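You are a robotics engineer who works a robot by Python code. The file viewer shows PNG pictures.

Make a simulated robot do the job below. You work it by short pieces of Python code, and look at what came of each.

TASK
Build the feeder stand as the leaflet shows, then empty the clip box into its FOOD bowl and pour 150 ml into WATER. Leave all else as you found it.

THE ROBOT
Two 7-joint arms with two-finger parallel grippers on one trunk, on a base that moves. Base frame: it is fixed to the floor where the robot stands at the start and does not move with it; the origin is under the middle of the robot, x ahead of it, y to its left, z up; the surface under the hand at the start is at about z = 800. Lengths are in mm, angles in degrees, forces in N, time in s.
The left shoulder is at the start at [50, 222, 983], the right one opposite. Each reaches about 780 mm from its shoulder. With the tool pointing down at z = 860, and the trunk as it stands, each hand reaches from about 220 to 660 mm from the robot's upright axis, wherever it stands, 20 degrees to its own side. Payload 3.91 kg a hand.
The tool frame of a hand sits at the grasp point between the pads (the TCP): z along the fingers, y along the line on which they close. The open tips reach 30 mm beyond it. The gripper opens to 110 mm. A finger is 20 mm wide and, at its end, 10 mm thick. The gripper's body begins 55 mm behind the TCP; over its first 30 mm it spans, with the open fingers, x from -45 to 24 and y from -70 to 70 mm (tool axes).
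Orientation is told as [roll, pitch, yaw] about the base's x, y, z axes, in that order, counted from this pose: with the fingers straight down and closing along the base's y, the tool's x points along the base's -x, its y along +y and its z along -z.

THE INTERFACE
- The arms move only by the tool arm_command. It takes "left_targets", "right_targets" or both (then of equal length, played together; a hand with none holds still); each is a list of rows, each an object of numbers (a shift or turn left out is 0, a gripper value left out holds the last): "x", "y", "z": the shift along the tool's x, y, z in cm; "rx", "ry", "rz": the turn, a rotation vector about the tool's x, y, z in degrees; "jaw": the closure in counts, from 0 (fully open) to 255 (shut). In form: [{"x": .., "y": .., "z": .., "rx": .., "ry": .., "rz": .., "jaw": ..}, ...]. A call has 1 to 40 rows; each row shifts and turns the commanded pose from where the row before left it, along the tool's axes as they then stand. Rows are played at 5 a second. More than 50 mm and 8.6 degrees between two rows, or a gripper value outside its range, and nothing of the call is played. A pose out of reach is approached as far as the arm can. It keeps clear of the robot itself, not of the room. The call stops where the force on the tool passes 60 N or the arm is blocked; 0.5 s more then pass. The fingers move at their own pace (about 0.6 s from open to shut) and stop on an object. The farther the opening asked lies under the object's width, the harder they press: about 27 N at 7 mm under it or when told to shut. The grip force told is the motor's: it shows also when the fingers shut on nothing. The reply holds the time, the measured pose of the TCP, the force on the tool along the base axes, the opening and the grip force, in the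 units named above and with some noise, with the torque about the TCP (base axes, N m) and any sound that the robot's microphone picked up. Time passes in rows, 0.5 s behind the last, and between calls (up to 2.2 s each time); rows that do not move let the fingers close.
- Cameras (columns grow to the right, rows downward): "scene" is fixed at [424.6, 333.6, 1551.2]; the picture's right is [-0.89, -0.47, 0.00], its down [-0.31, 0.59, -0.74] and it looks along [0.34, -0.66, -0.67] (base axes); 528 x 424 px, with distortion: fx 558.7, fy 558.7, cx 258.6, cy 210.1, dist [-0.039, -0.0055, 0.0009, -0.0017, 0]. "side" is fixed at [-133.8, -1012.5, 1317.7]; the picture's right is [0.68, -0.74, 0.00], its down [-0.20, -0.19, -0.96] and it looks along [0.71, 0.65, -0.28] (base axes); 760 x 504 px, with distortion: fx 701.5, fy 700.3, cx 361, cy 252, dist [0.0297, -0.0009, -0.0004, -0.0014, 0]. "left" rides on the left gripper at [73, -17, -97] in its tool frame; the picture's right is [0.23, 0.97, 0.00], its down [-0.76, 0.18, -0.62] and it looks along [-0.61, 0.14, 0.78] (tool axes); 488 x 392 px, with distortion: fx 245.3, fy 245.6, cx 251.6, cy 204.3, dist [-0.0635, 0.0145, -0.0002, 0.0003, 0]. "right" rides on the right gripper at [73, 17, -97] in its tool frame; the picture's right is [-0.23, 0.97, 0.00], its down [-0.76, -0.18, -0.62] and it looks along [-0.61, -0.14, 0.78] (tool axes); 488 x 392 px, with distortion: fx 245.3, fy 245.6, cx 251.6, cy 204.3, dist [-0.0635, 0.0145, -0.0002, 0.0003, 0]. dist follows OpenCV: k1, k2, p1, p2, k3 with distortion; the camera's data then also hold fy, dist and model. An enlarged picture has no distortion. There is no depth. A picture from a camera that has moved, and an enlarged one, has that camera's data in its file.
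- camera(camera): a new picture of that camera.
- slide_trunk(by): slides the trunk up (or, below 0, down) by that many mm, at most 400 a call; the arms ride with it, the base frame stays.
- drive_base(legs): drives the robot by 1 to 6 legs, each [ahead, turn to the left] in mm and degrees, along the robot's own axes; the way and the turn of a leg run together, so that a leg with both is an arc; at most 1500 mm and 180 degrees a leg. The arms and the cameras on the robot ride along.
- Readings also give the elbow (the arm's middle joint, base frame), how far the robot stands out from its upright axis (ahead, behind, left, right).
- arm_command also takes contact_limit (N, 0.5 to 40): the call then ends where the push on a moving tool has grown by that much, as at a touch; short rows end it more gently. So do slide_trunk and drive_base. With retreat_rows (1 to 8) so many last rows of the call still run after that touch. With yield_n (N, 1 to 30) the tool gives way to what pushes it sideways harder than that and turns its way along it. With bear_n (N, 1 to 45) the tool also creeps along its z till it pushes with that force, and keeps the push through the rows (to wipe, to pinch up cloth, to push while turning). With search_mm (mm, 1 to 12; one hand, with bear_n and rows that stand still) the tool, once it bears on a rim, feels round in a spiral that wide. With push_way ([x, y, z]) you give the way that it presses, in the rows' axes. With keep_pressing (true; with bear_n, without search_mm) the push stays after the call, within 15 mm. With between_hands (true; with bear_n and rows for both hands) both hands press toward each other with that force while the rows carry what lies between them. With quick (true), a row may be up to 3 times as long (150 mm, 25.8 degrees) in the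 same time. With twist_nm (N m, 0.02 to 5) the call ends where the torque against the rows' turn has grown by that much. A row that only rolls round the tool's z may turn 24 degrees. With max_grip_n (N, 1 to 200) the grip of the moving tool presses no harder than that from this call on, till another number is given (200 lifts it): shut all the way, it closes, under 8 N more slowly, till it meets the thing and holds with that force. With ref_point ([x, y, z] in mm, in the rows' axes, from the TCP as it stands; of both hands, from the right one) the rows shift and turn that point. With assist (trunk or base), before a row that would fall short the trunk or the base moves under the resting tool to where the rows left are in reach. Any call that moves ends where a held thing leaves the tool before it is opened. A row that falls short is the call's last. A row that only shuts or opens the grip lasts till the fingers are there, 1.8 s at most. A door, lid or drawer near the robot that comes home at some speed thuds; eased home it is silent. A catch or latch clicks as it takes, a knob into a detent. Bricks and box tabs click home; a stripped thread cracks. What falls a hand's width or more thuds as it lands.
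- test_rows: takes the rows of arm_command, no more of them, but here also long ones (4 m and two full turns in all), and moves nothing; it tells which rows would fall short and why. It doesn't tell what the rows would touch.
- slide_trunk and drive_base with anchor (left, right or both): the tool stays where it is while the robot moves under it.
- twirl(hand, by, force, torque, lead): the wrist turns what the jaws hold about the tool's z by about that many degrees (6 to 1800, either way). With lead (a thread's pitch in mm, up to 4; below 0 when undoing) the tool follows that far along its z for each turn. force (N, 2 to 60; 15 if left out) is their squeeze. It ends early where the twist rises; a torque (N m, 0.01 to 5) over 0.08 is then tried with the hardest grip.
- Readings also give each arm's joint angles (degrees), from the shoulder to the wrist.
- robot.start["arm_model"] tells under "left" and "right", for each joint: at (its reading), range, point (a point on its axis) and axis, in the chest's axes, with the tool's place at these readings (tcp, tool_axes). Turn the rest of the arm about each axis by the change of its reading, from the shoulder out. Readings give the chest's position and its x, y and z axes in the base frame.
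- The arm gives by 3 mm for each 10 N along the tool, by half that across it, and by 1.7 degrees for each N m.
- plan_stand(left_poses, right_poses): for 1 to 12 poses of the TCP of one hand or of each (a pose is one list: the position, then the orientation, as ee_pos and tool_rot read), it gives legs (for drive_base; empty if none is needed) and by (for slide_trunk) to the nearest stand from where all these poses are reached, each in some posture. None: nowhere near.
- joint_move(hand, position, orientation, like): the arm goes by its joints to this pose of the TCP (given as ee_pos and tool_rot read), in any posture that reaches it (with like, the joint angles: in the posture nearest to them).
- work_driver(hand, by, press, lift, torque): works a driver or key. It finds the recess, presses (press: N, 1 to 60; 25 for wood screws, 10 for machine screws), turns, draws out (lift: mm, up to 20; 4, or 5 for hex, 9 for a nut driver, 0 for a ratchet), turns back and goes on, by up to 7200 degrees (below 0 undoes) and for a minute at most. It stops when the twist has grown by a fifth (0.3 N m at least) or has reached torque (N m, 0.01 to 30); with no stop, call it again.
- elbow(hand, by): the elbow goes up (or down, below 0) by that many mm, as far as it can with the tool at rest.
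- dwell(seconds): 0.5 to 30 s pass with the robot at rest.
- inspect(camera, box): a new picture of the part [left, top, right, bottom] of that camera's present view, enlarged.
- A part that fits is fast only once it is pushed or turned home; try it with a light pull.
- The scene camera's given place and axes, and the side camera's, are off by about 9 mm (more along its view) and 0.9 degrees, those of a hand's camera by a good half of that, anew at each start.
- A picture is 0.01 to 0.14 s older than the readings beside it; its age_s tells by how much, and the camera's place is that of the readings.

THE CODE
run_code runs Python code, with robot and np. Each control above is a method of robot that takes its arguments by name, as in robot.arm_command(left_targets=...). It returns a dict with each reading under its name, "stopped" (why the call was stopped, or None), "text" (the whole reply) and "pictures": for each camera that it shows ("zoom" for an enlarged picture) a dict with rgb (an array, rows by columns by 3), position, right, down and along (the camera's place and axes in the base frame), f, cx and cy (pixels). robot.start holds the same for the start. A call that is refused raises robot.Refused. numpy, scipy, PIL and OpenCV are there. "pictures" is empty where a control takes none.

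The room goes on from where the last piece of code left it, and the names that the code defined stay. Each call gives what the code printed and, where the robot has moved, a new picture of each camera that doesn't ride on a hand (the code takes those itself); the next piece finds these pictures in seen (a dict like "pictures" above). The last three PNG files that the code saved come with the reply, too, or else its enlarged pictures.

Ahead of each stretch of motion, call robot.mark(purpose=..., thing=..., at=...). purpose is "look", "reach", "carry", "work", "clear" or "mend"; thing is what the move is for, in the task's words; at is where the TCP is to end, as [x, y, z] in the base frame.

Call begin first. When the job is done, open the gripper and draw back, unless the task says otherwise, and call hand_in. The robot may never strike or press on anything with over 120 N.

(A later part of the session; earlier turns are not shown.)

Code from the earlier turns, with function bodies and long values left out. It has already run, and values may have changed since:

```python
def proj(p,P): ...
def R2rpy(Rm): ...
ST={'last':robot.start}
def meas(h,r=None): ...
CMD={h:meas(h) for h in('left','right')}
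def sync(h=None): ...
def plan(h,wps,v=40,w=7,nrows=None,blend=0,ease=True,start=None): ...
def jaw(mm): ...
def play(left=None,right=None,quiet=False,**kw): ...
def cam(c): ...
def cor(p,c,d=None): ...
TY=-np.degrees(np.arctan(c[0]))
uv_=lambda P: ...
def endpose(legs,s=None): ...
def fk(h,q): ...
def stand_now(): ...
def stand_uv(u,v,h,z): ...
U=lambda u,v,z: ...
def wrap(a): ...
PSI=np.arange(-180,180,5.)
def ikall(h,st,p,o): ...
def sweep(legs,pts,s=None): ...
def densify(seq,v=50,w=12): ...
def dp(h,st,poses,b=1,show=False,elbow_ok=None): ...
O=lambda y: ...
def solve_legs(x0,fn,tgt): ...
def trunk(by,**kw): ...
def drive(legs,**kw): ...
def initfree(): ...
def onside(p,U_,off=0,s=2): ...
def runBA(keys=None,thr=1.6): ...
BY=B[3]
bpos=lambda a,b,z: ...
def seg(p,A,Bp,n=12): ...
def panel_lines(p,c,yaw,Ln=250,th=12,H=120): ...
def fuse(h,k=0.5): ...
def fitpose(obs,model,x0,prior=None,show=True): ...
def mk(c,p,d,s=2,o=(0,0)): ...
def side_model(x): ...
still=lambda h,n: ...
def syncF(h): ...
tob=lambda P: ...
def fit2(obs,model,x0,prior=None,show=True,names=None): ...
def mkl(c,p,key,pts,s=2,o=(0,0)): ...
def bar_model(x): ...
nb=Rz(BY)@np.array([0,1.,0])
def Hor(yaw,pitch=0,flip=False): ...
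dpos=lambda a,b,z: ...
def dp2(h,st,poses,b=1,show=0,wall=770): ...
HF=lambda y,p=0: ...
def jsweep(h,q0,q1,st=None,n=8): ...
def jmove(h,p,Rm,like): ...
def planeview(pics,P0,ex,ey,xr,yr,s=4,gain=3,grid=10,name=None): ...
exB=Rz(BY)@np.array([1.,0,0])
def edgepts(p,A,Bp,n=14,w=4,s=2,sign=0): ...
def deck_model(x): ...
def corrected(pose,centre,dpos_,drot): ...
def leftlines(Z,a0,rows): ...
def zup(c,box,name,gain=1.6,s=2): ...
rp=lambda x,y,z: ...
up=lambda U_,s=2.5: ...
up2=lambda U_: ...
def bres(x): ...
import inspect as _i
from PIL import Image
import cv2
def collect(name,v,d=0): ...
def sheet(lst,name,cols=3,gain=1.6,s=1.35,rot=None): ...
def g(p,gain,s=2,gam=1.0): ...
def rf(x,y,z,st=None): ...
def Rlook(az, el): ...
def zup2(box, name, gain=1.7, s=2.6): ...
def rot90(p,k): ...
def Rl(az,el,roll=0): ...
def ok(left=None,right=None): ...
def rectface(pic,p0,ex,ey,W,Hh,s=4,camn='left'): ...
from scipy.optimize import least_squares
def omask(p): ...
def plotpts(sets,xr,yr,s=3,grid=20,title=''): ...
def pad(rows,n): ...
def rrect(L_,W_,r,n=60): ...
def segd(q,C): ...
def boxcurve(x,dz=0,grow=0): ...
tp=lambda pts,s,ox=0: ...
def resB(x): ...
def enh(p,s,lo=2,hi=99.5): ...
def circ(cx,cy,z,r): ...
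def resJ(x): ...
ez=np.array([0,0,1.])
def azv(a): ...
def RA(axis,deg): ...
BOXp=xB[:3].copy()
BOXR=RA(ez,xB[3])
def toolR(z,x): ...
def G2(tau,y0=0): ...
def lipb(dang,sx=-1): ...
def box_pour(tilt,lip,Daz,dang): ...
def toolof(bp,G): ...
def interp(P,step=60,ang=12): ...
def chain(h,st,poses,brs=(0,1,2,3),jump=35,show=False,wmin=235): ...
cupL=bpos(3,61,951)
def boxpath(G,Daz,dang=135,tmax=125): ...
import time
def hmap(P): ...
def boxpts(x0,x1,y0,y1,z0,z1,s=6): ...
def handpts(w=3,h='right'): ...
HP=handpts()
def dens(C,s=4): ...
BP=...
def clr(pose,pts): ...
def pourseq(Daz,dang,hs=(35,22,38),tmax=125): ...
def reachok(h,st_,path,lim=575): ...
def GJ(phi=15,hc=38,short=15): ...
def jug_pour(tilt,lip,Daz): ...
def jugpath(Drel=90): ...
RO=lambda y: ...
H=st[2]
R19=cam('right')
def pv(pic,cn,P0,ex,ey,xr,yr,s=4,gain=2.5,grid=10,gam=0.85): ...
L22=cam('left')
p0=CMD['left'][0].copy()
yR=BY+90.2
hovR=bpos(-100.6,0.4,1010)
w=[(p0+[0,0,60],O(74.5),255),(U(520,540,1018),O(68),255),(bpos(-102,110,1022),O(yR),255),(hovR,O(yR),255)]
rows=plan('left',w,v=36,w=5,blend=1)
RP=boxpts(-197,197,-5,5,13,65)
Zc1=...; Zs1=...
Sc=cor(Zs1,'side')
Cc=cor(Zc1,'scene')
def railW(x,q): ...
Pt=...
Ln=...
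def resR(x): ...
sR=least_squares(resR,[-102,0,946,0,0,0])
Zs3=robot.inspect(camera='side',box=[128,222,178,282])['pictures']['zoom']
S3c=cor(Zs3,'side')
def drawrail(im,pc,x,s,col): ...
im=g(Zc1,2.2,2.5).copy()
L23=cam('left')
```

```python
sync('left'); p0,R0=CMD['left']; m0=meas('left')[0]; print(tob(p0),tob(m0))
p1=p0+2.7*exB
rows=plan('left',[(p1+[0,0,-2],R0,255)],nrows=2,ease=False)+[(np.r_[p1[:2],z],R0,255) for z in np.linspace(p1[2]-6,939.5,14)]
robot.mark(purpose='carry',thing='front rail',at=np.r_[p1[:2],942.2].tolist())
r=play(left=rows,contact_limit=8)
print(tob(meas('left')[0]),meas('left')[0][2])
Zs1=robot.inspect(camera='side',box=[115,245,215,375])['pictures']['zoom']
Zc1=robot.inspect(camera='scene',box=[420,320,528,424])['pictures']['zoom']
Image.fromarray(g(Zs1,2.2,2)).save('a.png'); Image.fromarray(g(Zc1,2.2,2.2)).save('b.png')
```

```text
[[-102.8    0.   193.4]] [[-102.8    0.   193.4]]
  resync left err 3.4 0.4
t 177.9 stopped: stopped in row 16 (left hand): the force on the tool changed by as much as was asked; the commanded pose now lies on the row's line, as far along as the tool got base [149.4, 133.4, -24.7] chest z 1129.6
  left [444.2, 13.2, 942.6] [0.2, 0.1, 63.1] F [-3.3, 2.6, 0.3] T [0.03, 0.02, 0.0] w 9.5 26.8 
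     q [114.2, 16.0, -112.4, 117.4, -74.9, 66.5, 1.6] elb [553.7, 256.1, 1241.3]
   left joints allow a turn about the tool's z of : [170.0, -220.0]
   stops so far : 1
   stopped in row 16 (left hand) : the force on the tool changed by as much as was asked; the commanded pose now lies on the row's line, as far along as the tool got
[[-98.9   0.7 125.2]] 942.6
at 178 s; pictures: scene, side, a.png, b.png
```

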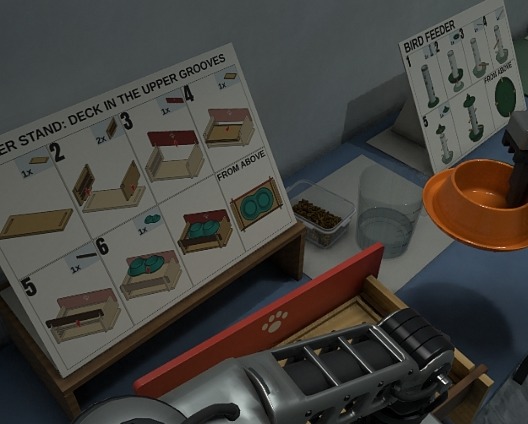

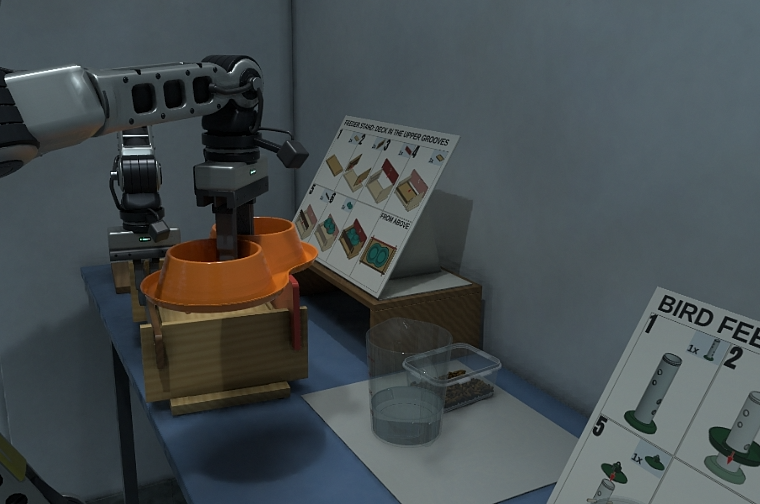

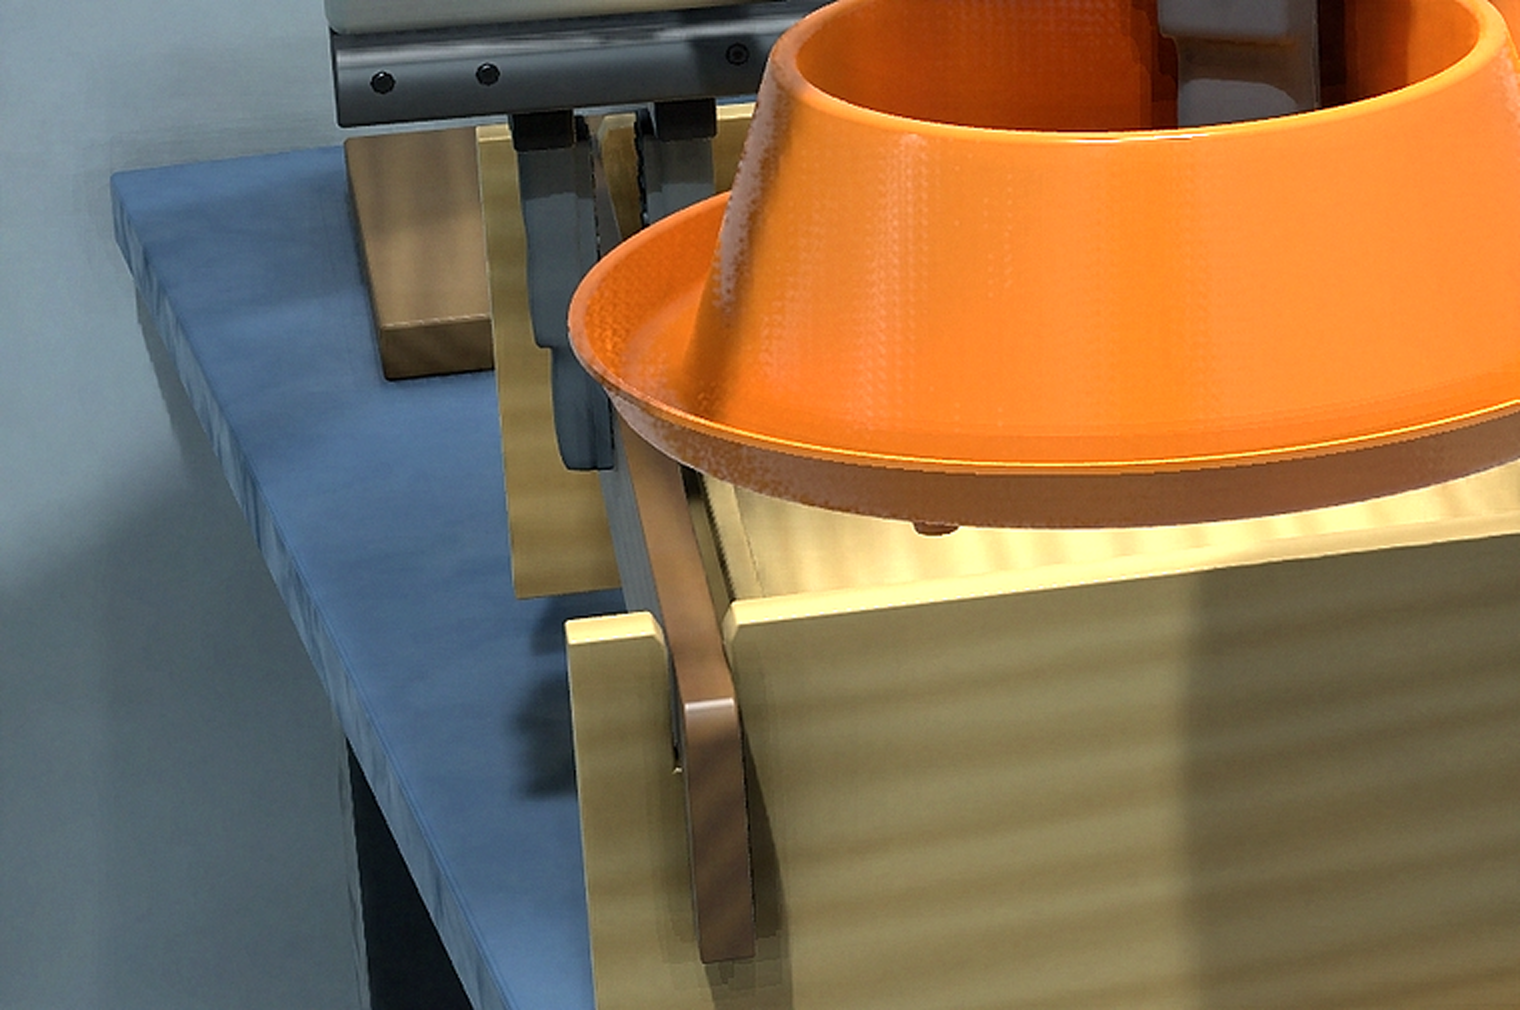

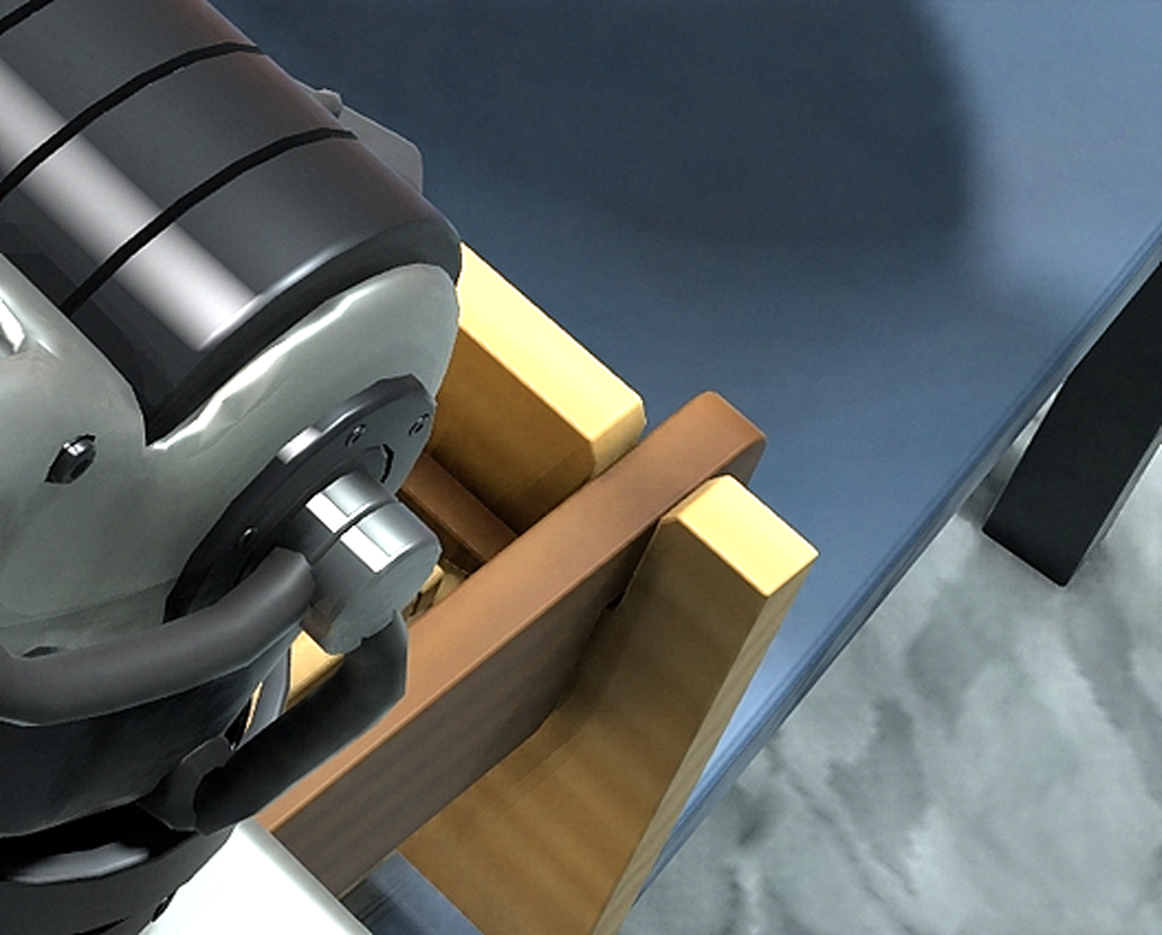

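```python
p0,R0=CMD['left']
park=rf(320,370,1090)
rows=[(p0,R0,jaw(22)),(p0+[0,0,2],R0,jaw(26))]+plan('left',[(p0+[0,0,75],R0,jaw(30)),(park,O(H+75),jaw(30))],v=40,w=6,blend=1,start=(p0+[0,0,2],R0,jaw(26)))
print(len(rows),np.round([tob(x[0])[0] for x in rows[:7]]))
if ok(left=rows):
    robot.mark(purpose='clear',thing='front rail',at=park.tolist())
    r=play(left=rows)
Zw1=robot.inspect(camera='side',box=[440,300,620,450])['pictures']['zoom']; Zw2=robot.inspect(camera='scene',box=[280,110,420,230])['pictures']['zoom']
eu=U(1,0,0)-U(0,0,0); ev=U(0,1,0)-U(0,0,0)
Image.fromarray(np.hstack([pv(Zw1,'side',np.array([0,0,799.5]),eu,ev,(860,1040),(-450,-50),s=3,gain=2.5,grid=20),pv(Zw2,'scene',np.array([0,0,799.5]),eu,ev,(860,1040),(-450,-50),s=3,gain=2.8,grid=20)])).save('a.png')
```

```text
Traceback (most recent call last):
  File "code141", line 3, in <module>
    rows=[(p0,R0,jaw(22)),(p0+[0,0,2],R0,jaw(26))]+plan('left',[(p0+[0,0,75],R0,jaw(30)),(park,O(H+75),jaw(30))],v=40,w=6,blend=1,start=(p0+[0,0,2],R0,jaw(26)))
                                                   ~~~~^^^^^^^^^^^^^^^^^^^^^^^^^^^^^^^^^^^^^^^^^^^^^^^^^^^^^^^^^^^^^^^^^^^^^^^^^^^^^^^^^^^^^^^^^^^^^^^^^^^^^^^^^
  File "code7", line 28, in plan
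    p0,R0=start or CMD[h]
    ^^^^^
ValueError: too many values to unpack (expected 2)
at 178 s; pictures: none, as the robot has not moved
```

```python
def setj(rows,j): return [(p,R_,j) for p,R_,_ in rows]
rows=[(p0,R0,jaw(22)),(p0,R0,jaw(26))]+setj(plan('left',[(p0+[0,0,75],R0,jaw(30)),(park,O(H+75),jaw(30))],v=40,w=6,blend=1),jaw(28))
print(len(rows),np.round([tob(x[0])[0] for x in rows[:7]]))
if ok(left=rows):
    robot.mark(purpose='clear',thing='front rail',at=park.tolist())
    r=play(left=rows)
Zw1=robot.inspect(camera='side',box=[440,300,620,450])['pictures']['zoom']; Zw2=robot.inspect(camera='scene',box=[280,110,420,230])['pictures']['zoom']
eu=U(1,0,0)-U(0,0,0); ev=U(0,1,0)-U(0,0,0)
Image.fromarray(np.hstack([pv(Zw1,'side',np.array([0,0,799.5]),eu,ev,(860,1040),(-450,-50),s=3,gain=2.5,grid=20),pv(Zw2,'scene',np.array([0,0,799.5]),eu,ev,(860,1040),(-450,-50),s=3,gain=2.8,grid=20)])).save('a.png')
```

```text
15 [[ -99.    1.  125.]
 [ -99.    1.  125.]
 [ -99.    1.  146.]
 [ -99.    5.  180.]
 [-100.   23.  202.]
 [-101.   57.  212.]
 [-102.   93.  219.]]
every row is in reach
t 181.9 stopped: None base [149.4, 133.4, -24.7] chest z 1129.1
  left [587.2, 330.7, 1089.3] [-0.3, 0.1, 50.8] F [0.0, -0.5, 0.2] T [0.0, 0.0, -0.01] w 28.5 0.0 
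     q [130.8, 82.5, -102.3, 117.0, -71.8, 112.1, -66.9] elb [447.1, 556.3, 1161.9]
   left joints allow a turn about the tool's z of : [100.0, -240.0]
   stops so far : 1
at 182 s; pictures: scene, side, a.png
```

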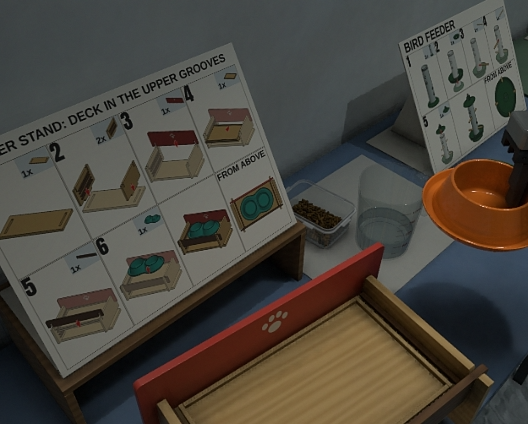

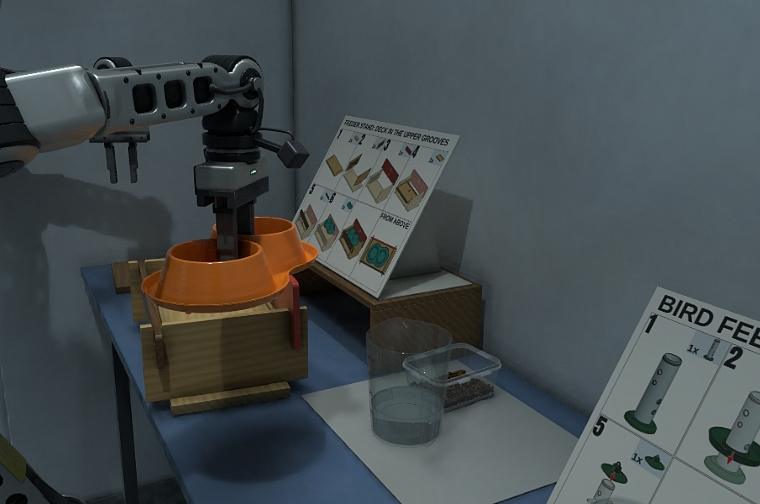

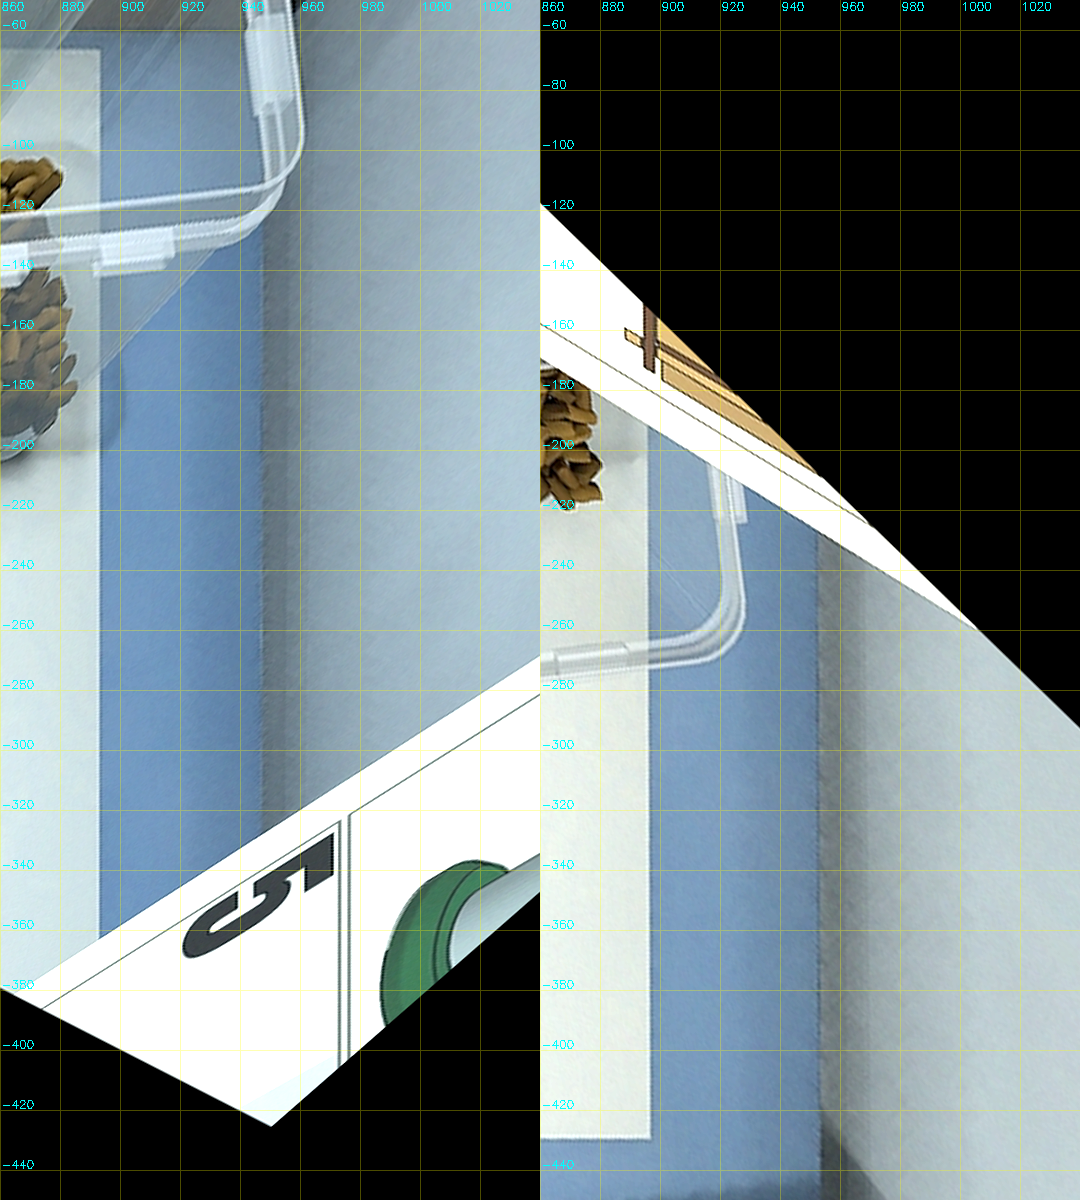

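```python
def G1f(x0=0,lean=4.6,pre=0):
    z=np.array([-np.sin(np.radians(pre)),np.sin(np.radians(lean)),-1.]); return (np.array([x0,-49.5,4.]),toolR(z,[1,0,0]))
PROF=[(30,55,95),(45,32,68),(58,24,50),(72,21,33),(90,20,22),(108,18,25),(124,15,38)]
def pourseq2(Daz,dang,prof=PROF): 
    D=azv(Daz); return [box_pour(t,cupL-b*D+[0,0,h],Daz,dang) for t,b,h in prof]
def boxpath2(G,Daz,dang):
    P=[(BOXp,BOXR),(BOXp+[0,0,130],BOXR)]
    mid=box_pour(12,U(560,40,1090),Daz-25,dang)
    return interp([toolof(b,G) for b in P+[mid]+pourseq2(Daz,dang)],step=90,ang=16)
G=G1f()
for Drel in (180,195,210,225):
    sq=pourseq2(BY+Drel,135); print(Drel,'box',[int(clr(b,BP)) for b in sq],'hand',[int(clr(toolof(b,G),HP)) for b in sq])
t0=time.time(); res=[]
for Drel in (180,195,210,225):
    path=boxpath2(G,BY+Drel,135)
    for u in (50,100,150,200):
      for v in (-260,-200,-140,-80,-20):
        for h in (20,35,50,65):
          for cz in (1020,1080,1130):
            st_=stand_uv(u,v,h,cz)
            if not reachok('right',st_,path): continue
            s1,_=chain('right',st_,path); res.append((round(s1),Drel,u,v,h,cz))
res.sort(reverse=True); print(time.time()-t0,len(res)); print(res[:30])
```

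```text
180 box [9, 5, 9, 22, 25, 39, 64] hand [136, 81, 72, 90, 55, 37, 20]
195 box [10, 3, 3, 7, 25, 39, 64] hand [136, 81, 72, 90, 55, 37, 17]
210 box [13, 7, 5, 9, 25, 39, 64] hand [136, 73, 74, 90, 55, 37, 17]
225 box [17, 10, 12, 14, 25, 39, 64] hand [100, 75, 84, 90, 55, 37, -13]
34.80630874633789 397
[(3, 225, 150, -80, 50, 1130), (2, 225, 150, -200, 65, 1130), (1, 210, 100, -20, 35, 1130), (1, 210, 50, -140, 65, 1130), (1, 180, 50, -200, 65, 1130), (0, 225, 150, -20, 35, 1130), (0, 225, 100, -20, 50, 1130), (0, 225, 100, -140, 65, 1130), (0, 210, 100, -140, 50, 1130), (0, 180, 50, -140, 65, 1020), (-1, 225, 150, -140, 50, 1130), (-1, 225, 100, -80, 65, 1130), (-1, 210, 100, -80, 35, 1130), (-1, 195, 100, -140, 50, 1020), (-1, 180, 50, -200, 65, 1080), (-2, 225, 200, -140, 50, 1130), (-2, 210, 100, -20, 35, 1020), (-2, 195, 100, -80, 50, 1020), (-2, 180, 50, -140, 65, 1080), (-2, 180, 50, -200, 65, 1020), (-3, 225, 150, -200, 65, 1080), (-3, 210, 150, -260, 65, 1130), (-3, 210, 100, -80, 50, 1020), (-3, 210, 100, -200, 65, 1130), (-3, 210, 50, -80, 50, 1130), (-4, 225, 200, -200, 65, 1130), (-4, 225, 150, -20, 35, 1080), (-4, 225, 150, -20, 35, 1020), (-4, 225, 150, -80, 50, 1080), (-4, 225, 100, -20, 50, 1080)]
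at 182 s; pictures: none, as the robot has not moved
```

```python
sc,qs=chain('right',stand_uv(100,-20,35,1130),boxpath2(G,BY+210,135),show=True)
t0=time.time(); res=[]
for Drel in (120,150,180,210):
    path=interp([toolof(b,G) for b in pourseq2(BY+Drel,135)],step=90,ang=18)
    for u in (-120,-40,40,120):
      for v in (-200,-80,40,160,280):
        for h in (-10,15,40,65):
          for cz in (930,1030,1130):
            st_=stand_uv(u,v,h,cz)
            if not reachok('right',st_,path): continue
            s1,_=chain('right',st_,path); res.append((round(s1),Drel,u,v,h,cz))
res.sort(reverse=True); print(time.time()-t0,len(res)); print(res[:40])
```

```text
0 90.0 [  73.   63.  -78.   45.   91.  -82. -171.]
0 95.0 [  82.   65.  -79.   48.   89.  -90. -169.]
0 100.0 [  92.   64.  -81.   47.   88.  -98. -169.]
0 100.0 [  96.   68.  -82.   68.   89. -100. -161.]
0 105.0 [  94.   65.  -73.   80.   87. -105. -156.]
0 105.0 [  98.   60.  -73.   87.   88. -108. -152.]
0 105.0 [ 101.   51.  -72.   90.   89. -111. -150.]
0 100.0 [ 102.   41.  -77.   85.   84. -104. -154.]
0 105.0 [  97.   29.  -70.   77.   72. -102. -161.]
0 110.0 [  94.   16.  -66.   66.   61.  -97. -171.]
0 125.0 [  77.   17.  -50.   92.   34. -106. -167.]
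0 125.0 [  70.   19.  -51.  107.   20. -107. -164.]
0 115.0 [  70.   24.  -64.  118.    8. -104. -154.]
0 110.0 [  70.   26.  -72.  123.   -2. -105. -149.]
0 105.0 [  71.   27.  -80.  126.  -13. -106. -145.]
0 100.0 [  73.   26.  -90.  127.  -24. -109. -141.]
0 95.0 [  75.   25.  -99.  127.  -34. -113. -138.]
0 95.0 [  70.   24. -105.  123.  -58. -114. -141.]
12.278239965438843 307
[(29, 120, -120, 280, 65, 1130), (29, 120, -120, 280, 65, 1030), (29, 120, -120, 160, 65, 1030), (27, 120, -120, 160, 65, 1130), (26, 150, -120, 40, 65, 1030), (25, 150, -120, 40, 65, 1130), (25, 120, -120, 280, 65, 930), (25, 120, -120, 160, 65, 930), (24, 150, -120, 280, 40, 1130), (23, 150, -120, -80, 65, 1130), (22, 150, -120, 160, 65, 1130), (21, 180, -120, 40, 65, 1130), (21, 120, -120, 280, 40, 1130), (21, 120, -120, 40, 65, 1030), (20, 150, -120, 160, 65, 930), (20, 120, -120, 280, 40, 1030), (20, 120, -120, 280, 40, 930), (19, 210, -120, 280, 40, 1130), (19, 180, -40, -80, 65, 1130), (19, 180, -120, 160, 40, 1130), (19, 150, -120, 280, 40, 1030), (19, 150, -120, 160, 65, 1030), (19, 150, -120, 160, 40, 1130), (19, 120, -120, 40, 65, 1130), (19, 120, -120, 40, 65, 930), (18, 150, -120, 160, 40, 1030), (17, 210, -120, 280, 65, 1130), (17, 180, -40, -80, 65, 1030), (17, 150, -40, 40, 65, 1130), (17, 120, -40, 160, 65, 1130), (16, 150, -40, 40, 65, 930), (16, 150, -120, 40, 40, 1130), (15, 150, -40, 40, 65, 1030), (15, 150, -40, -80, 65, 1130), (15, 150, -40, -80, 65, 930), (15, 120, -40, 160, 65, 1030), (15, 120, -40, 160, 65, 930), (15, 120, -40, 40, 65, 1030), (15, 120, -40, 40, 65, 930), (14, 150, -40, -80, 65, 1030)]
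at 182 s; pictures: none, as the robot has not moved
```

```python
def G2b(tau):
    t=np.radians(tau); return (np.array([68.3,-6,4.]),RA([0,1,0],4.6)@toolR([0,np.sin(t),-np.cos(t)],[0,-1,0]))
def pickpose(tau):
    t=np.radians(tau); return BOXp+BOXR@np.array([68.3,-6,4.]),RA(ez,TY)@toolR([0,np.sin(t),-np.cos(t)],[0,-1,0])
PROF=[(30,55,90),(45,32,62),(58,24,42),(72,21,26),(90,20,16),(110,18,18),(130,15,28)]
def boxpath3(tau,Drel,dang=130,prof=PROF):
    G=G2b(tau); pk=pickpose(tau); Daz=BY+Drel; d0=TY+dang
    mid=toolof(box_pour(20,U(600,-40,1060),(d0+Daz)/2,dang),G)
    return interp([pk,(pk[0]+[0,0,140],pk[1]),mid]+[toolof(b,G) for b in pourseq2(Daz,dang,prof)],step=90,ang=16)
for Drel in (200,225,250,270):
    sq=pourseq2(BY+Drel,130,PROF); print(Drel,'box',[int(clr(b,BP)) for b in sq],'hand',[int(clr(toolof(b,G2b(40)),HP)) for b in sq])
t0=time.time(); res=[]
for tau in (35,50):
 for Drel in (200,225,250,275):
    path=boxpath3(tau,Drel)
    for u in (120,160,200):
      for v in (-190,-140,-90,-40):
        for h in (30,42,54,66):
          for cz in (1070,1130):
            st_=stand_uv(u,v,h,cz)
            if not reachok('right',st_,path,565): continue
            s1,_=chain('right',st_,path); res.append((round(s1),tau,Drel,u,v,h,cz))
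res.sort(reverse=True); print(time.time()-t0,len(res)); print(res[:40])
```

```text
200 box [6, -1, -2, 2, 19, 33, 52] hand [84, 76, 131, 133, 105, 93, 59]
225 box [13, 6, 7, 13, 19, 33, 52] hand [141, 140, 124, 130, 105, 104, 55]
250 box [28, 45, 29, 20, 19, 33, 52] hand [199, 140, 125, 142, 105, 74, 35]
270 box [63, 45, 29, 20, 19, 33, 52] hand [204, 129, 134, 146, 105, 75, 43]
5.261966228485107 57
[(16, 50, 200, 200, -140, 66, 1070), (15, 50, 200, 200, -90, 66, 1070), (13, 50, 200, 200, -90, 54, 1070), (13, 50, 200, 160, -90, 66, 1070), (12, 50, 200, 160, -90, 54, 1130), (11, 50, 200, 200, -90, 66, 1130), (11, 50, 200, 160, -140, 66, 1130), (10, 50, 200, 160, -90, 66, 1130), (8, 50, 200, 200, -90, 54, 1130), (4, 35, 225, 200, -140, 66, 1130), (4, 35, 200, 200, -90, 66, 1070), (4, 35, 200, 160, -140, 66, 1070), (3, 35, 200, 200, -90, 54, 1070), (3, 35, 200, 200, -190, 66, 1130), (3, 35, 200, 160, -90, 66, 1130), (3, 35, 200, 160, -90, 66, 1070), (3, 35, 200, 160, -90, 54, 1130), (3, 35, 200, 160, -140, 66, 1130), (2, 35, 200, 200, -140, 66, 1130), (1, 35, 200, 200, -90, 66, 1130), (0, 35, 200, 200, -140, 66, 1070), (0, 35, 200, 120, -90, 66, 1130), (0, 35, 200, 120, -90, 66, 1070), (-2, 35, 275, 120, -90, 66, 1130), (-3, 35, 200, 200, -90, 54, 1130), (-40, 50, 200, 200, -140, 66, 1130), (-40, 35, 225, 120, -90, 66, 1130), (-98, 50, 225, 200, -90, 66, 1130), (-98, 50, 200, 200, -40, 66, 1130), (-98, 50, 200, 200, -40, 66, 1070), (-98, 50, 200, 200, -40, 54, 1130), (-98, 50, 200, 200, -40, 54, 1070), (-98, 50, 200, 200, -40, 42, 1130), (-98, 50, 200, 200, -40, 42, 1070), (-98, 50, 200, 160, -40, 66, 1130), (-98, 50, 200, 160, -40, 66, 1070), (-98, 50, 200, 160, -40, 54, 1130), (-98, 50, 200, 160, -40, 54, 1070), (-98, 35, 225, 200, -40, 54, 1130), (-98, 35, 225, 200, -40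, 54, 1070)]
at 182 s; pictures: none, as the robot has not moved
```

```python
PROF=[(30,62,100),(45,34,72),(58,24,52),(72,21,33),(90,20,18),(110,18,18),(128,15,24)]
t0=time.time(); res=[]
for tau in (42,50):
  pk=pickpose(tau); pick=interp([pk,(pk[0]+[0,0,130],pk[1])],step=70); G=G2b(tau)
  for u in (60,110,160,205):
    for v in (-220,-170,-120,-70):
      for h in (40,50,60,70):
        sp=[]
        for cz in (1130,):
            st_=stand_uv(u,v,h,cz); sp.append(chain('right',st_,pick)[0] if reachok('right',st_,pick,570) else -99)
        for Drel in (185,200,215):
            pour=interp([toolof(b,G) for b in pourseq2(BY+Drel,130,PROF)],step=90,ang=19)
            for cz in (1030,1130):
                st_=stand_uv(u,v,h,cz)
                if reachok('right',st_,pour,570): res.append((round(chain('right',st_,pour)[0]),round(max(sp)),tau,Drel,u,v,h,cz))
print(time.time()-t0)
print('single',sorted(res,key=lambda r:-min(r[:2]))[:25]); print('pour only',sorted(res,key=lambda r:-r[0])[:25])
```

```text
9.062906503677368
single [(17, 38, 50, 185, 160, -70, 60, 1030), (17, 21, 50, 200, 205, -120, 70, 1030), (16, 38, 42, 200, 160, -70, 60, 1030), (16, 41, 50, 185, 160, -120, 60, 1030), (16, 28, 50, 200, 160, -120, 70, 1030), (15, 40, 50, 185, 160, -70, 50, 1030), (15, 38, 50, 200, 160, -70, 60, 1030), (15, 24, 50, 185, 205, -70, 70, 1030), (14, 25, 42, 200, 205, -120, 70, 1030), (14, 30, 50, 185, 160, -170, 70, 1030), (14, 41, 50, 200, 160, -120, 60, 1130), (14, 25, 50, 185, 205, -170, 70, 1030), (14, 21, 50, 185, 205, -120, 70, 1030), (13, 28, 42, 200, 160, -120, 70, 1030), (13, 40, 50, 200, 160, -70, 50, 1130), (13, 38, 50, 200, 160, -70, 60, 1130), (13, 25, 50, 200, 205, -170, 70, 1130), (13, 21, 50, 200, 205, -120, 70, 1130), (13, 29, 50, 185, 205, -70, 60, 1030),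 (12, 34, 50, 185, 160, -220, 70, 1130), (12, 41, 50, 185, 160, -120, 60, 1130), (12, 28, 50, 185, 160, -120, 70, 1030), (12, 30, 50, 185, 160, -70, 70, 1030), (11, 38, 42, 185, 160, -70, 60, 1030), (11, 44, 50, 185, 160, -170, 60, 1130)]
pour only [(17, 38, 50, 185, 160, -70, 60, 1030), (17, 21, 50, 200, 205, -120, 70, 1030), (16, 38, 42, 200, 160, -70, 60, 1030), (16, -99, 50, 185, 110, -70, 60, 1030), (16, 41, 50, 185, 160, -120, 60, 1030), (16, 28, 50, 200, 160, -120, 70, 1030), (15, 40, 50, 185, 160, -70, 50, 1030), (15, 38, 50, 200, 160, -70, 60, 1030), (15, 24, 50, 185, 205, -70, 70, 1030), (14, 25, 42, 200, 205, -120, 70, 1030), (14, -99, 50, 185, 110, -70, 50, 1130), (14, 30, 50, 185, 160, -170, 70, 1030), (14, 41, 50, 200, 160, -120, 60, 1130), (14, 25, 50, 185, 205, -170, 70, 1030), (14, 21, 50, 185, 205, -120, 70, 1030), (13, 28, 42, 200, 160, -120, 70, 1030), (13, 40, 50, 200, 160, -70, 50, 1130), (13, 38, 50, 200, 160, -70, 60, 1130), (13, 25, 50, 200, 205, -170, 70, 1130), (13, 21, 50, 200, 205, -120, 70, 1130), (13, 29, 50, 185, 205, -70, 60, 1030), (12, -99, 42, 185, 110, -70, 60, 1030), (12, -99, 50, 185, 110, -120, 60, 1130), (12, -99, 50, 185, 110, -120, 70, 1030), (12, 34, 50, 185, 160, -220, 70, 1130)]
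at 182 s; pictures: none, as the robot has not moved
```

```python
tgtB=stand_uv(168,-95,57,1129)
legs=solve_legs([115,-280,-20,-33],lambda x:[[0,x[0]],[x[1],-24],[0,x[3]]],tgtB); print(legs,endpose(legs),np.round(tgtB,1))
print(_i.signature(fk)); q0=np.array(ST['last']['right_joint angles'])
def fkw(h,q,st_):
    o=fk(h,q); return o
o=fk('right',q0); print([np.round(a,1) if not isinstance(a,list) else np.round(np.array(a),1) for a in o])
```

```text
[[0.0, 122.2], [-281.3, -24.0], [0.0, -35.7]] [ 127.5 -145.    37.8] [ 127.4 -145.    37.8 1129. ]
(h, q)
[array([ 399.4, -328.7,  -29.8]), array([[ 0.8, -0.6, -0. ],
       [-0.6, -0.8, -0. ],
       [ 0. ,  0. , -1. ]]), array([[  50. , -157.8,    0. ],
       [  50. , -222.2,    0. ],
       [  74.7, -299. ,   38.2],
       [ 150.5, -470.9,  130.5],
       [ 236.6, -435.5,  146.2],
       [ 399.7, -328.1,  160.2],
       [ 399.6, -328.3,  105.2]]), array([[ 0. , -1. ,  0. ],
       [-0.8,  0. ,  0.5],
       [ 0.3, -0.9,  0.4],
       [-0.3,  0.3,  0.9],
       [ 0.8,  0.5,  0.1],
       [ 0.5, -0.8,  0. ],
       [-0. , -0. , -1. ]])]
at 182 s; pictures: none, as the robot has not moved
```

```python
def fkw(h,q,st_):
    p,R_,pts,_=fk(h,q); Rb=RA(ez,st_[2]); o=np.array([st_[0],st_[1],st_[3]])
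    return o+Rb@p,Rb@R_,o+pts@Rb.T
tb=np.radians(np.arange(0,360,10))
BWL=np.vstack([np.stack([r*np.cos(tb),s_*61+r*np.sin(tb),np.full_like(tb,z)],1) for s_ in (-1,1) for r,z in ((85,33.5),(75,48),(54,-2))])
def leafclr(P):
    Q=np.array([uv_(p) for p in P]); m=(Q[:,1]>-70)&(Q[:,1]<390)&(Q[:,2]<1210)
    return np.min(np.where(m,742+(Q[:,2]-930)*149/263-Q[:,0],999))
def showj(q0,q1,st_):
    for s in np.linspace(0,1,9):
        p,R_,pts=fkw('right',q0+(q1-q0)*s,st_); P=p+BWL@R_.T
        print(np.round(uv_(p)),np.round(R2rpy(R_)),'clr',int((P[:,2]-hmap(P)).min()),'leaf',int(leafclr(np.vstack([P,p+HP[::20]@R_.T]))),'elb',np.round(uv_(pts[3])))
for zt in (1090,):
    Q,mar,E=ikall('right',tgtB,bpos(0,0,zt),O(BY+180))
    for ps_ in (55,75):
        i=int(np.argmin(abs(PSI-ps_))); print(ps_,np.round(Q[0,i]),mar[0,i]); showj(q0,Q[0,i],tgtB)
```

```text
55 [ 144.   35. -128.  108.  130.  -78.  -61.] 19.092851902313996
[ 661.   61. 1099.] [   0.    0. -177.] clr 59 leaf 50 elb [ 645. -225. 1260.]
[ 696.    5. 1096.] [ -8.  -4. 165.] clr 72 leaf 26 elb [ 635. -293. 1233.]
[ 699.  -12. 1069.] [-15. -15. 155.] clr 93 leaf 16 elb [ 633. -326. 1181.]
[ 673.   17. 1044.] [-20. -27. 154.] clr 35 leaf 28 elb [ 644. -316. 1128.]
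[ 624.   71. 1039.] [-22. -36. 160.] clr -48 leaf 59 elb [ 662. -272. 1099.]
[ 561.  121. 1052.] [-20. -37. 166.] clr -35 leaf 120 elb [ 677. -210. 1110.]
[ 506.  148. 1065.] [-12. -31. 168.] clr 26 leaf 195 elb [ 677. -153. 1161.]
[ 485.  154. 1072.] [ -4. -18. 163.] clr 51 leaf 230 elb [ 653. -122. 1241.]
[ 513.  145. 1090.] [  0.   0. 153.] clr 90 leaf 207 elb [ 601. -126. 1326.]
75 [ 126.   42. -104.  108.  118.  -92.  -52.] 23.076461139671608
[ 661.   61. 1099.] [   0.    0. -177.] clr 59 leaf 50 elb [ 645. -225. 1260.]
[ 697.    5. 1099.] [ -6.  -2. 165.] clr 83 leaf 29 elb [ 636. -288. 1237.]
[ 705.  -21. 1077.] [-11. -11. 153.] clr 113 leaf 11 elb [ 633. -322. 1191.]
[ 690.   -8. 1050.] [-14. -21. 148.] clr 21 leaf 6 elb [ 640. -322. 1140.]
[ 656.   34. 1037.] [-14. -29. 149.] clr 22 leaf 35 elb [ 655. -290. 1104.]
[ 608.   84. 1042.] [-13. -32. 153.] clr -35 leaf 87 elb [ 671. -238. 1097.]
[ 557.  122. 1058.] [ -8. -28. 157.] clr -11 leaf 152 elb [ 680. -180. 1126.]
[ 520.  142. 1073.] [ -3. -17. 157.] clr 69 leaf 196 elb [ 672. -134. 1185.]
[ 513.  145. 1090.] [  0.   0. 153.] clr 90 leaf 207 elb [ 642. -113. 1261.]
at 182 s; pictures: none, as the robot has not moved
```

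```python
st=stand_now()
for a_,zt in ((-10,1110),(-30,1150)):
    Q,mar,E=ikall('right',st,bpos(a_,-10,zt),O(BY+180))
    for ps_ in (60,80):
        i=int(np.argmin(abs(PSI-ps_))); print(zt,ps_,np.round(Q[0,i]),mar[0,i]); showj(q0,Q[0,i],st)
rows=plan('right',[(bpos(0,0,1090),O(BY+180),255)],v=35,w=5); ok(right=rows)
```

```text
1110 60 [ 127.   10. -105.   85.  126.  -87. -109.] 27.765118424749247
[ 460. -197. 1099.] [  0.   0. 120.] clr 250 leaf 303 elb [ 199. -315. 1260.]
[ 431. -265. 1095.] [-11.  -5. 106.] clr 221 leaf 999 elb [ 134. -342. 1218.]
[ 424. -280. 1062.] [-22. -16. 102.] clr 163 leaf 999 elb [ 112. -355. 1150.]
[ 450. -240. 1032.] [-33. -27. 109.] clr 116 leaf 999 elb [ 139. -352. 1086.]
[ 492. -157. 1031.] [-42. -32. 124.] clr 93 leaf 230 elb [ 205. -333. 1051.]
[ 519.  -51. 1057.] [-44. -30. 140.] clr 19 leaf 176 elb [ 286. -299. 1064.]
[ 517.   49. 1087.] [-36. -24. 150.] clr 30 leaf 206 elb [ 352. -249. 1123.]
[ 502.  117. 1101.] [-20. -14. 154.] clr 60 leaf 232 elb [ 379. -186. 1211.]
[ 502.  136. 1110.] [  0.  -0. 153.] clr 110 leaf 230 elb [ 359. -115. 1302.]
1110 80 [ 113.   12.  -87.   85.  112.  -99. -102.] 15.798753279620215
[ 460. -197. 1099.] [  0.   0. 120.] clr 250 leaf 303 elb [ 199. -315. 1260.]
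[ 430. -268. 1096.] [ -9.  -4. 106.] clr 226 leaf 999 elb [ 137. -342. 1218.]
[ 418. -291. 1062.] [-18. -14. 100.] clr 171 leaf 999 elb [ 112. -355. 1153.]
[ 438. -263. 1026.] [-26. -24. 103.] clr 119 leaf 999 elb [ 133. -353. 1087.]
[ 479. -192. 1014.] [-33. -31. 115.] clr 98 leaf 999 elb [ 193. -335. 1044.]
[ 514.  -95. 1033.] [-36. -30. 130.] clr 77 leaf 157 elb [ 271. -302. 1043.]
[ 525.    6. 1066.] [-31. -24. 142.] clr 25 leaf 177 elb [ 343. -254. 1085.]
[ 514.   89. 1094.] [-18. -14. 149.] clr 65 leaf 210 elb [ 387. -194. 1160.]
[ 502.  136. 1110.] [  0.  -0. 153.] clr 110 leaf 230 elb [ 389. -124. 1246.]
1150 60 [ 130.   11. -101.   85.  130.  -92. -107.] 23.254492810798652
[ 460. -197. 1099.] [  0.   0. 120.] clr 250 leaf 303 elb [ 199. -315. 1260.]
[ 430. -264. 1100.] [-11.  -5. 106.] clr 225 leaf 999 elb [ 133. -342. 1219.]
[ 422. -279. 1072.] [-23. -16. 102.] clr 172 leaf 999 elb [ 111. -355. 1151.]
[ 448. -240. 1048.] [-34. -27. 110.] clr 131 leaf 999 elb [ 139. -352. 1088.]
[ 488. -160. 1054.] [-44. -31. 126.] clr 128 leaf 264 elb [ 207. -334. 1056.]
[ 513.  -57. 1086.] [-46. -29. 141.] clr 53 leaf 201 elb [ 288. -300. 1073.]
[ 508.   42. 1121.] [-37. -23. 152.] clr 63 leaf 236 elb [ 351. -250. 1136.]
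[ 489.  113. 1140.] [-20. -14. 155.] clr 97 leaf 266 elb [ 373. -187. 1227.]
[ 482.  139. 1150.] [  0.  -0. 153.] clr 150 leaf 272 elb [ 346. -115. 1318.]
1150 80 [ 117.   11.  -84.   85.  116. -103. -100.] 11.775386434437323
[ 460. -197. 1099.] [  0.   0. 120.] clr 250 leaf 303 elb [ 199. -315. 1260.]
[ 429. -267. 1100.] [ -9.  -4. 106.] clr 230 leaf 999 elb [ 136. -342. 1219.]
[ 417. -289. 1072.] [-19. -14. 100.] clr 179 leaf 999 elb [ 112. -355. 1153.]
[ 436. -261. 1042.] [-28. -25. 104.] clr 133 leaf 999 elb [ 134. -353. 1087.]
[ 477. -192. 1037.] [-35. -31. 117.] clr 119 leaf 999 elb [ 196. -335. 1047.]
[ 510.  -96. 1062.] [-38. -30. 132.] clr 27 leaf 181 elb [ 275. -302. 1050.]
[ 517.    4. 1101.] [-33. -24. 144.] clr 65 leaf 207 elb [ 346. -253. 1097.]
[ 501.   87. 1133.] [-19. -14. 150.] clr 103 leaf 246 elb [ 385. -192. 1177.]
[ 482.  139. 1150.] [  0.  -0. 153.] clr 150 leaf 272 elb [ 380. -121. 1265.]
right hand would fall short: row 8, 9, 10, 11, 12 (row 8: joint 1, 2 at its end (1 is at the shoulder); short by 30.0 mm and 3.0 degrees; another posture of the arm reaches the last pose; with assist the robot looks for a place from which the rows are in reach)
at 182 s; pictures: scene, side
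```

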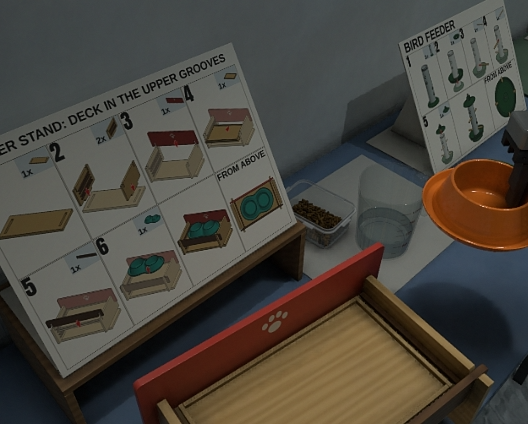

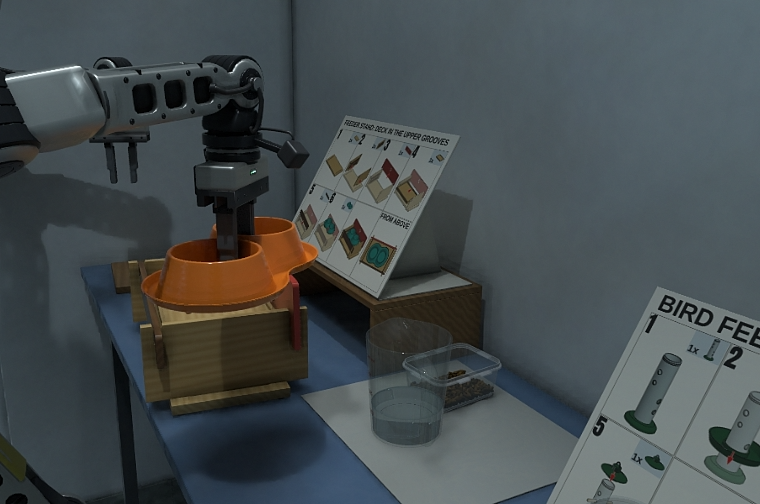

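```python
ph=bpos(-30,-10,1150)
Q,mar,E=ikall('right',st,ph,O(BY+180)); i=int(np.argmin(abs(PSI-55))); print(np.round(Q[0,i]),mar[0,i]); showj(q0,Q[0,i],st)
robot.mark(purpose='carry',thing='double bowl',at=ph.tolist())
r=jmove('right',ph,RO(BY+180),Q[0,i].tolist())
R20=cam('right'); Image.fromarray(np.hstack([g(R19,1.4,2),g(R20,1.4,2)])).save('a.png')
```

```text
[ 134.   10. -106.   85.  133.  -89. -110.] 25.816427840358358
[ 460. -197. 1099.] [  0.   0. 120.] clr 250 leaf 303 elb [ 199. -315. 1260.]
[ 430. -263. 1099.] [-11.  -6. 106.] clr 224 leaf 999 elb [ 133. -342. 1218.]
[ 423. -276. 1072.] [-24. -17. 103.] clr 170 leaf 999 elb [ 111. -355. 1150.]
[ 450. -234. 1050.] [-36. -27. 112.] clr 131 leaf 999 elb [ 141. -352. 1087.]
[ 490. -150. 1058.] [-46. -31. 128.] clr 121 leaf 244 elb [ 211. -333. 1058.]
[ 512.  -45. 1092.] [-48. -29. 144.] clr 62 leaf 207 elb [ 292. -298. 1078.]
[ 504.   53. 1126.] [-38. -23. 154.] clr 67 leaf 245 elb [ 352. -247. 1146.]
[ 485.  120. 1141.] [-20. -14. 156.] clr 95 leaf 269 elb [ 370. -183. 1239.]
[ 482.  139. 1150.] [  0.  -0. 153.] clr 150 leaf 272 elb [ 337. -110. 1330.]
Traceback (most recent call last):
  File "code150", line 4, in <module>
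    r=jmove('right',ph,RO(BY+180),Q[0,i].tolist())
  File "code70", line 5, in jmove
    r=robot.joint_move(hand=h,position=[float(a) for a in p],orientation=[float(a) for a in R2rpy(asR(Rm))],like=[float(a) for a in like]); ST['last']=r; sync(); brief(r,[h]); return r
Refused: it found no way there; nothing moved
at 182 s; pictures: scene, side
```

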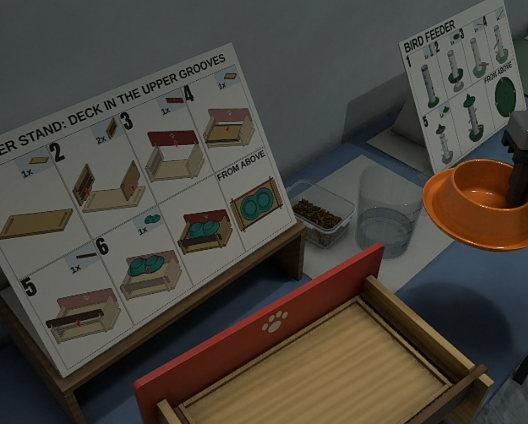

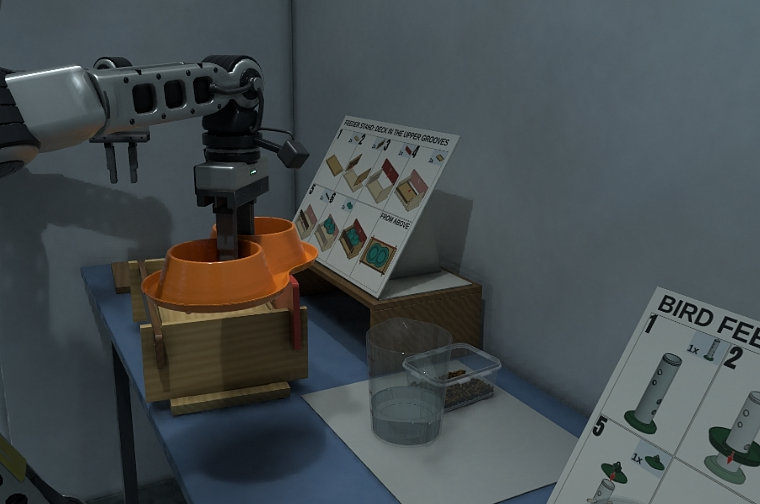

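```python
def jstat(q0,q1,st_):
    Ps=[fkw('right',q0+(q1-q0)*s,st_) for s in np.linspace(0,1,21)]
    p=np.array([x[0] for x in Ps]); sink=min(p[0,2],p[-1,2])-p[:,2].min()
    d=p[-1]-p[0]; t=np.clip((p-p[0])@d/(d@d),0,1); dev=np.linalg.norm(p-p[0]-t[:,None]*d,axis=1).max()
    cl=min((lambda P:(P[:,2]-hmap(P)).min())(x[0]+BWL@x[1].T) for x in Ps); tilt=max(np.degrees(np.arccos(-x[1][2,2].clip(-1,1))) for x in Ps)
    return sink,dev,cl,tilt
res=[]
for a_ in (-60,-10):
  for b_ in (-200,-100,0):
    for zt in (1110,1150,1190):
        Q,mar,E=ikall('right',st,bpos(a_,b_,zt),O(BY+180))
        for ps_ in (35,45,55,70,85):
            i=int(np.argmin(abs(PSI-ps_)))
            if mar[0,i]>8: res.append((a_,b_,zt,ps_,round(mar[0,i]))+tuple(int(x) for x in jstat(q0,Q[0,i],st)))
for r_ in sorted([x for x in res if x[7]>40],key=lambda x:x[5])[:30]: print(r_)
```

```text
(-60, -200, 1190, 70, 15, 16, 93, 162, 38)
(-60, -100, 1190, 55, 23, 20, 83, 122, 49)
(-60, -100, 1190, 45, 18, 21, 80, 105, 52)
(-60, -200, 1190, 55, 11, 22, 87, 138, 43)
(-60, -100, 1190, 35, 11, 22, 77, 86, 55)
(-60, -100, 1190, 70, 15, 22, 90, 130, 44)
(-60, -200, 1150, 85, 10, 26, 95, 140, 31)
(-60, -200, 1150, 70, 20, 27, 90, 134, 36)
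(-60, 0, 1190, 35, 13, 27, 82, 76, 62)
(-60, -100, 1150, 35, 13, 28, 73, 62, 55)
(-60, -100, 1150, 45, 20, 28, 76, 73, 51)
(-60, 0, 1190, 45, 21, 29, 85, 80, 59)
(-60, -100, 1150, 55, 27, 30, 79, 93, 47)
(-60, -200, 1150, 55, 14, 31, 84, 115, 42)
(-60, 0, 1190, 55, 21, 32, 89, 85, 56)
(-60, -100, 1150, 70, 20, 33, 86, 101, 42)
(-60, 0, 1150, 35, 15, 33, 77, 56, 62)
(-10, -200, 1190, 70, 14, 34, 102, 101, 39)
(-60, 0, 1150, 45, 23, 36, 81, 59, 58)
(-60, -100, 1110, 45, 23, 38, 74, 48, 50)
(-60, 0, 1190, 70, 13, 38, 97, 67, 52)
(-60, -100, 1150, 85, 10, 39, 92, 89, 38)
(-10, -200, 1190, 55, 18, 39, 96, 95, 45)
(-60, 0, 1150, 55, 27, 40, 85, 66, 55)
(-10, -100, 1190, 55, 21, 40, 94, 74, 50)
(-10, -100, 1190, 70, 13, 40, 101, 67, 45)
(-60, -200, 1110, 70, 25, 41, 89, 104, 34)
(-60, -200, 1110, 85, 14, 41, 95, 108, 29)
(-60, -100, 1110, 55, 30, 41, 77, 62, 46)
(-10, -100, 1190, 45, 20, 41, 89, 76, 53)
at 182 s; pictures: none, as the robot has not moved
```

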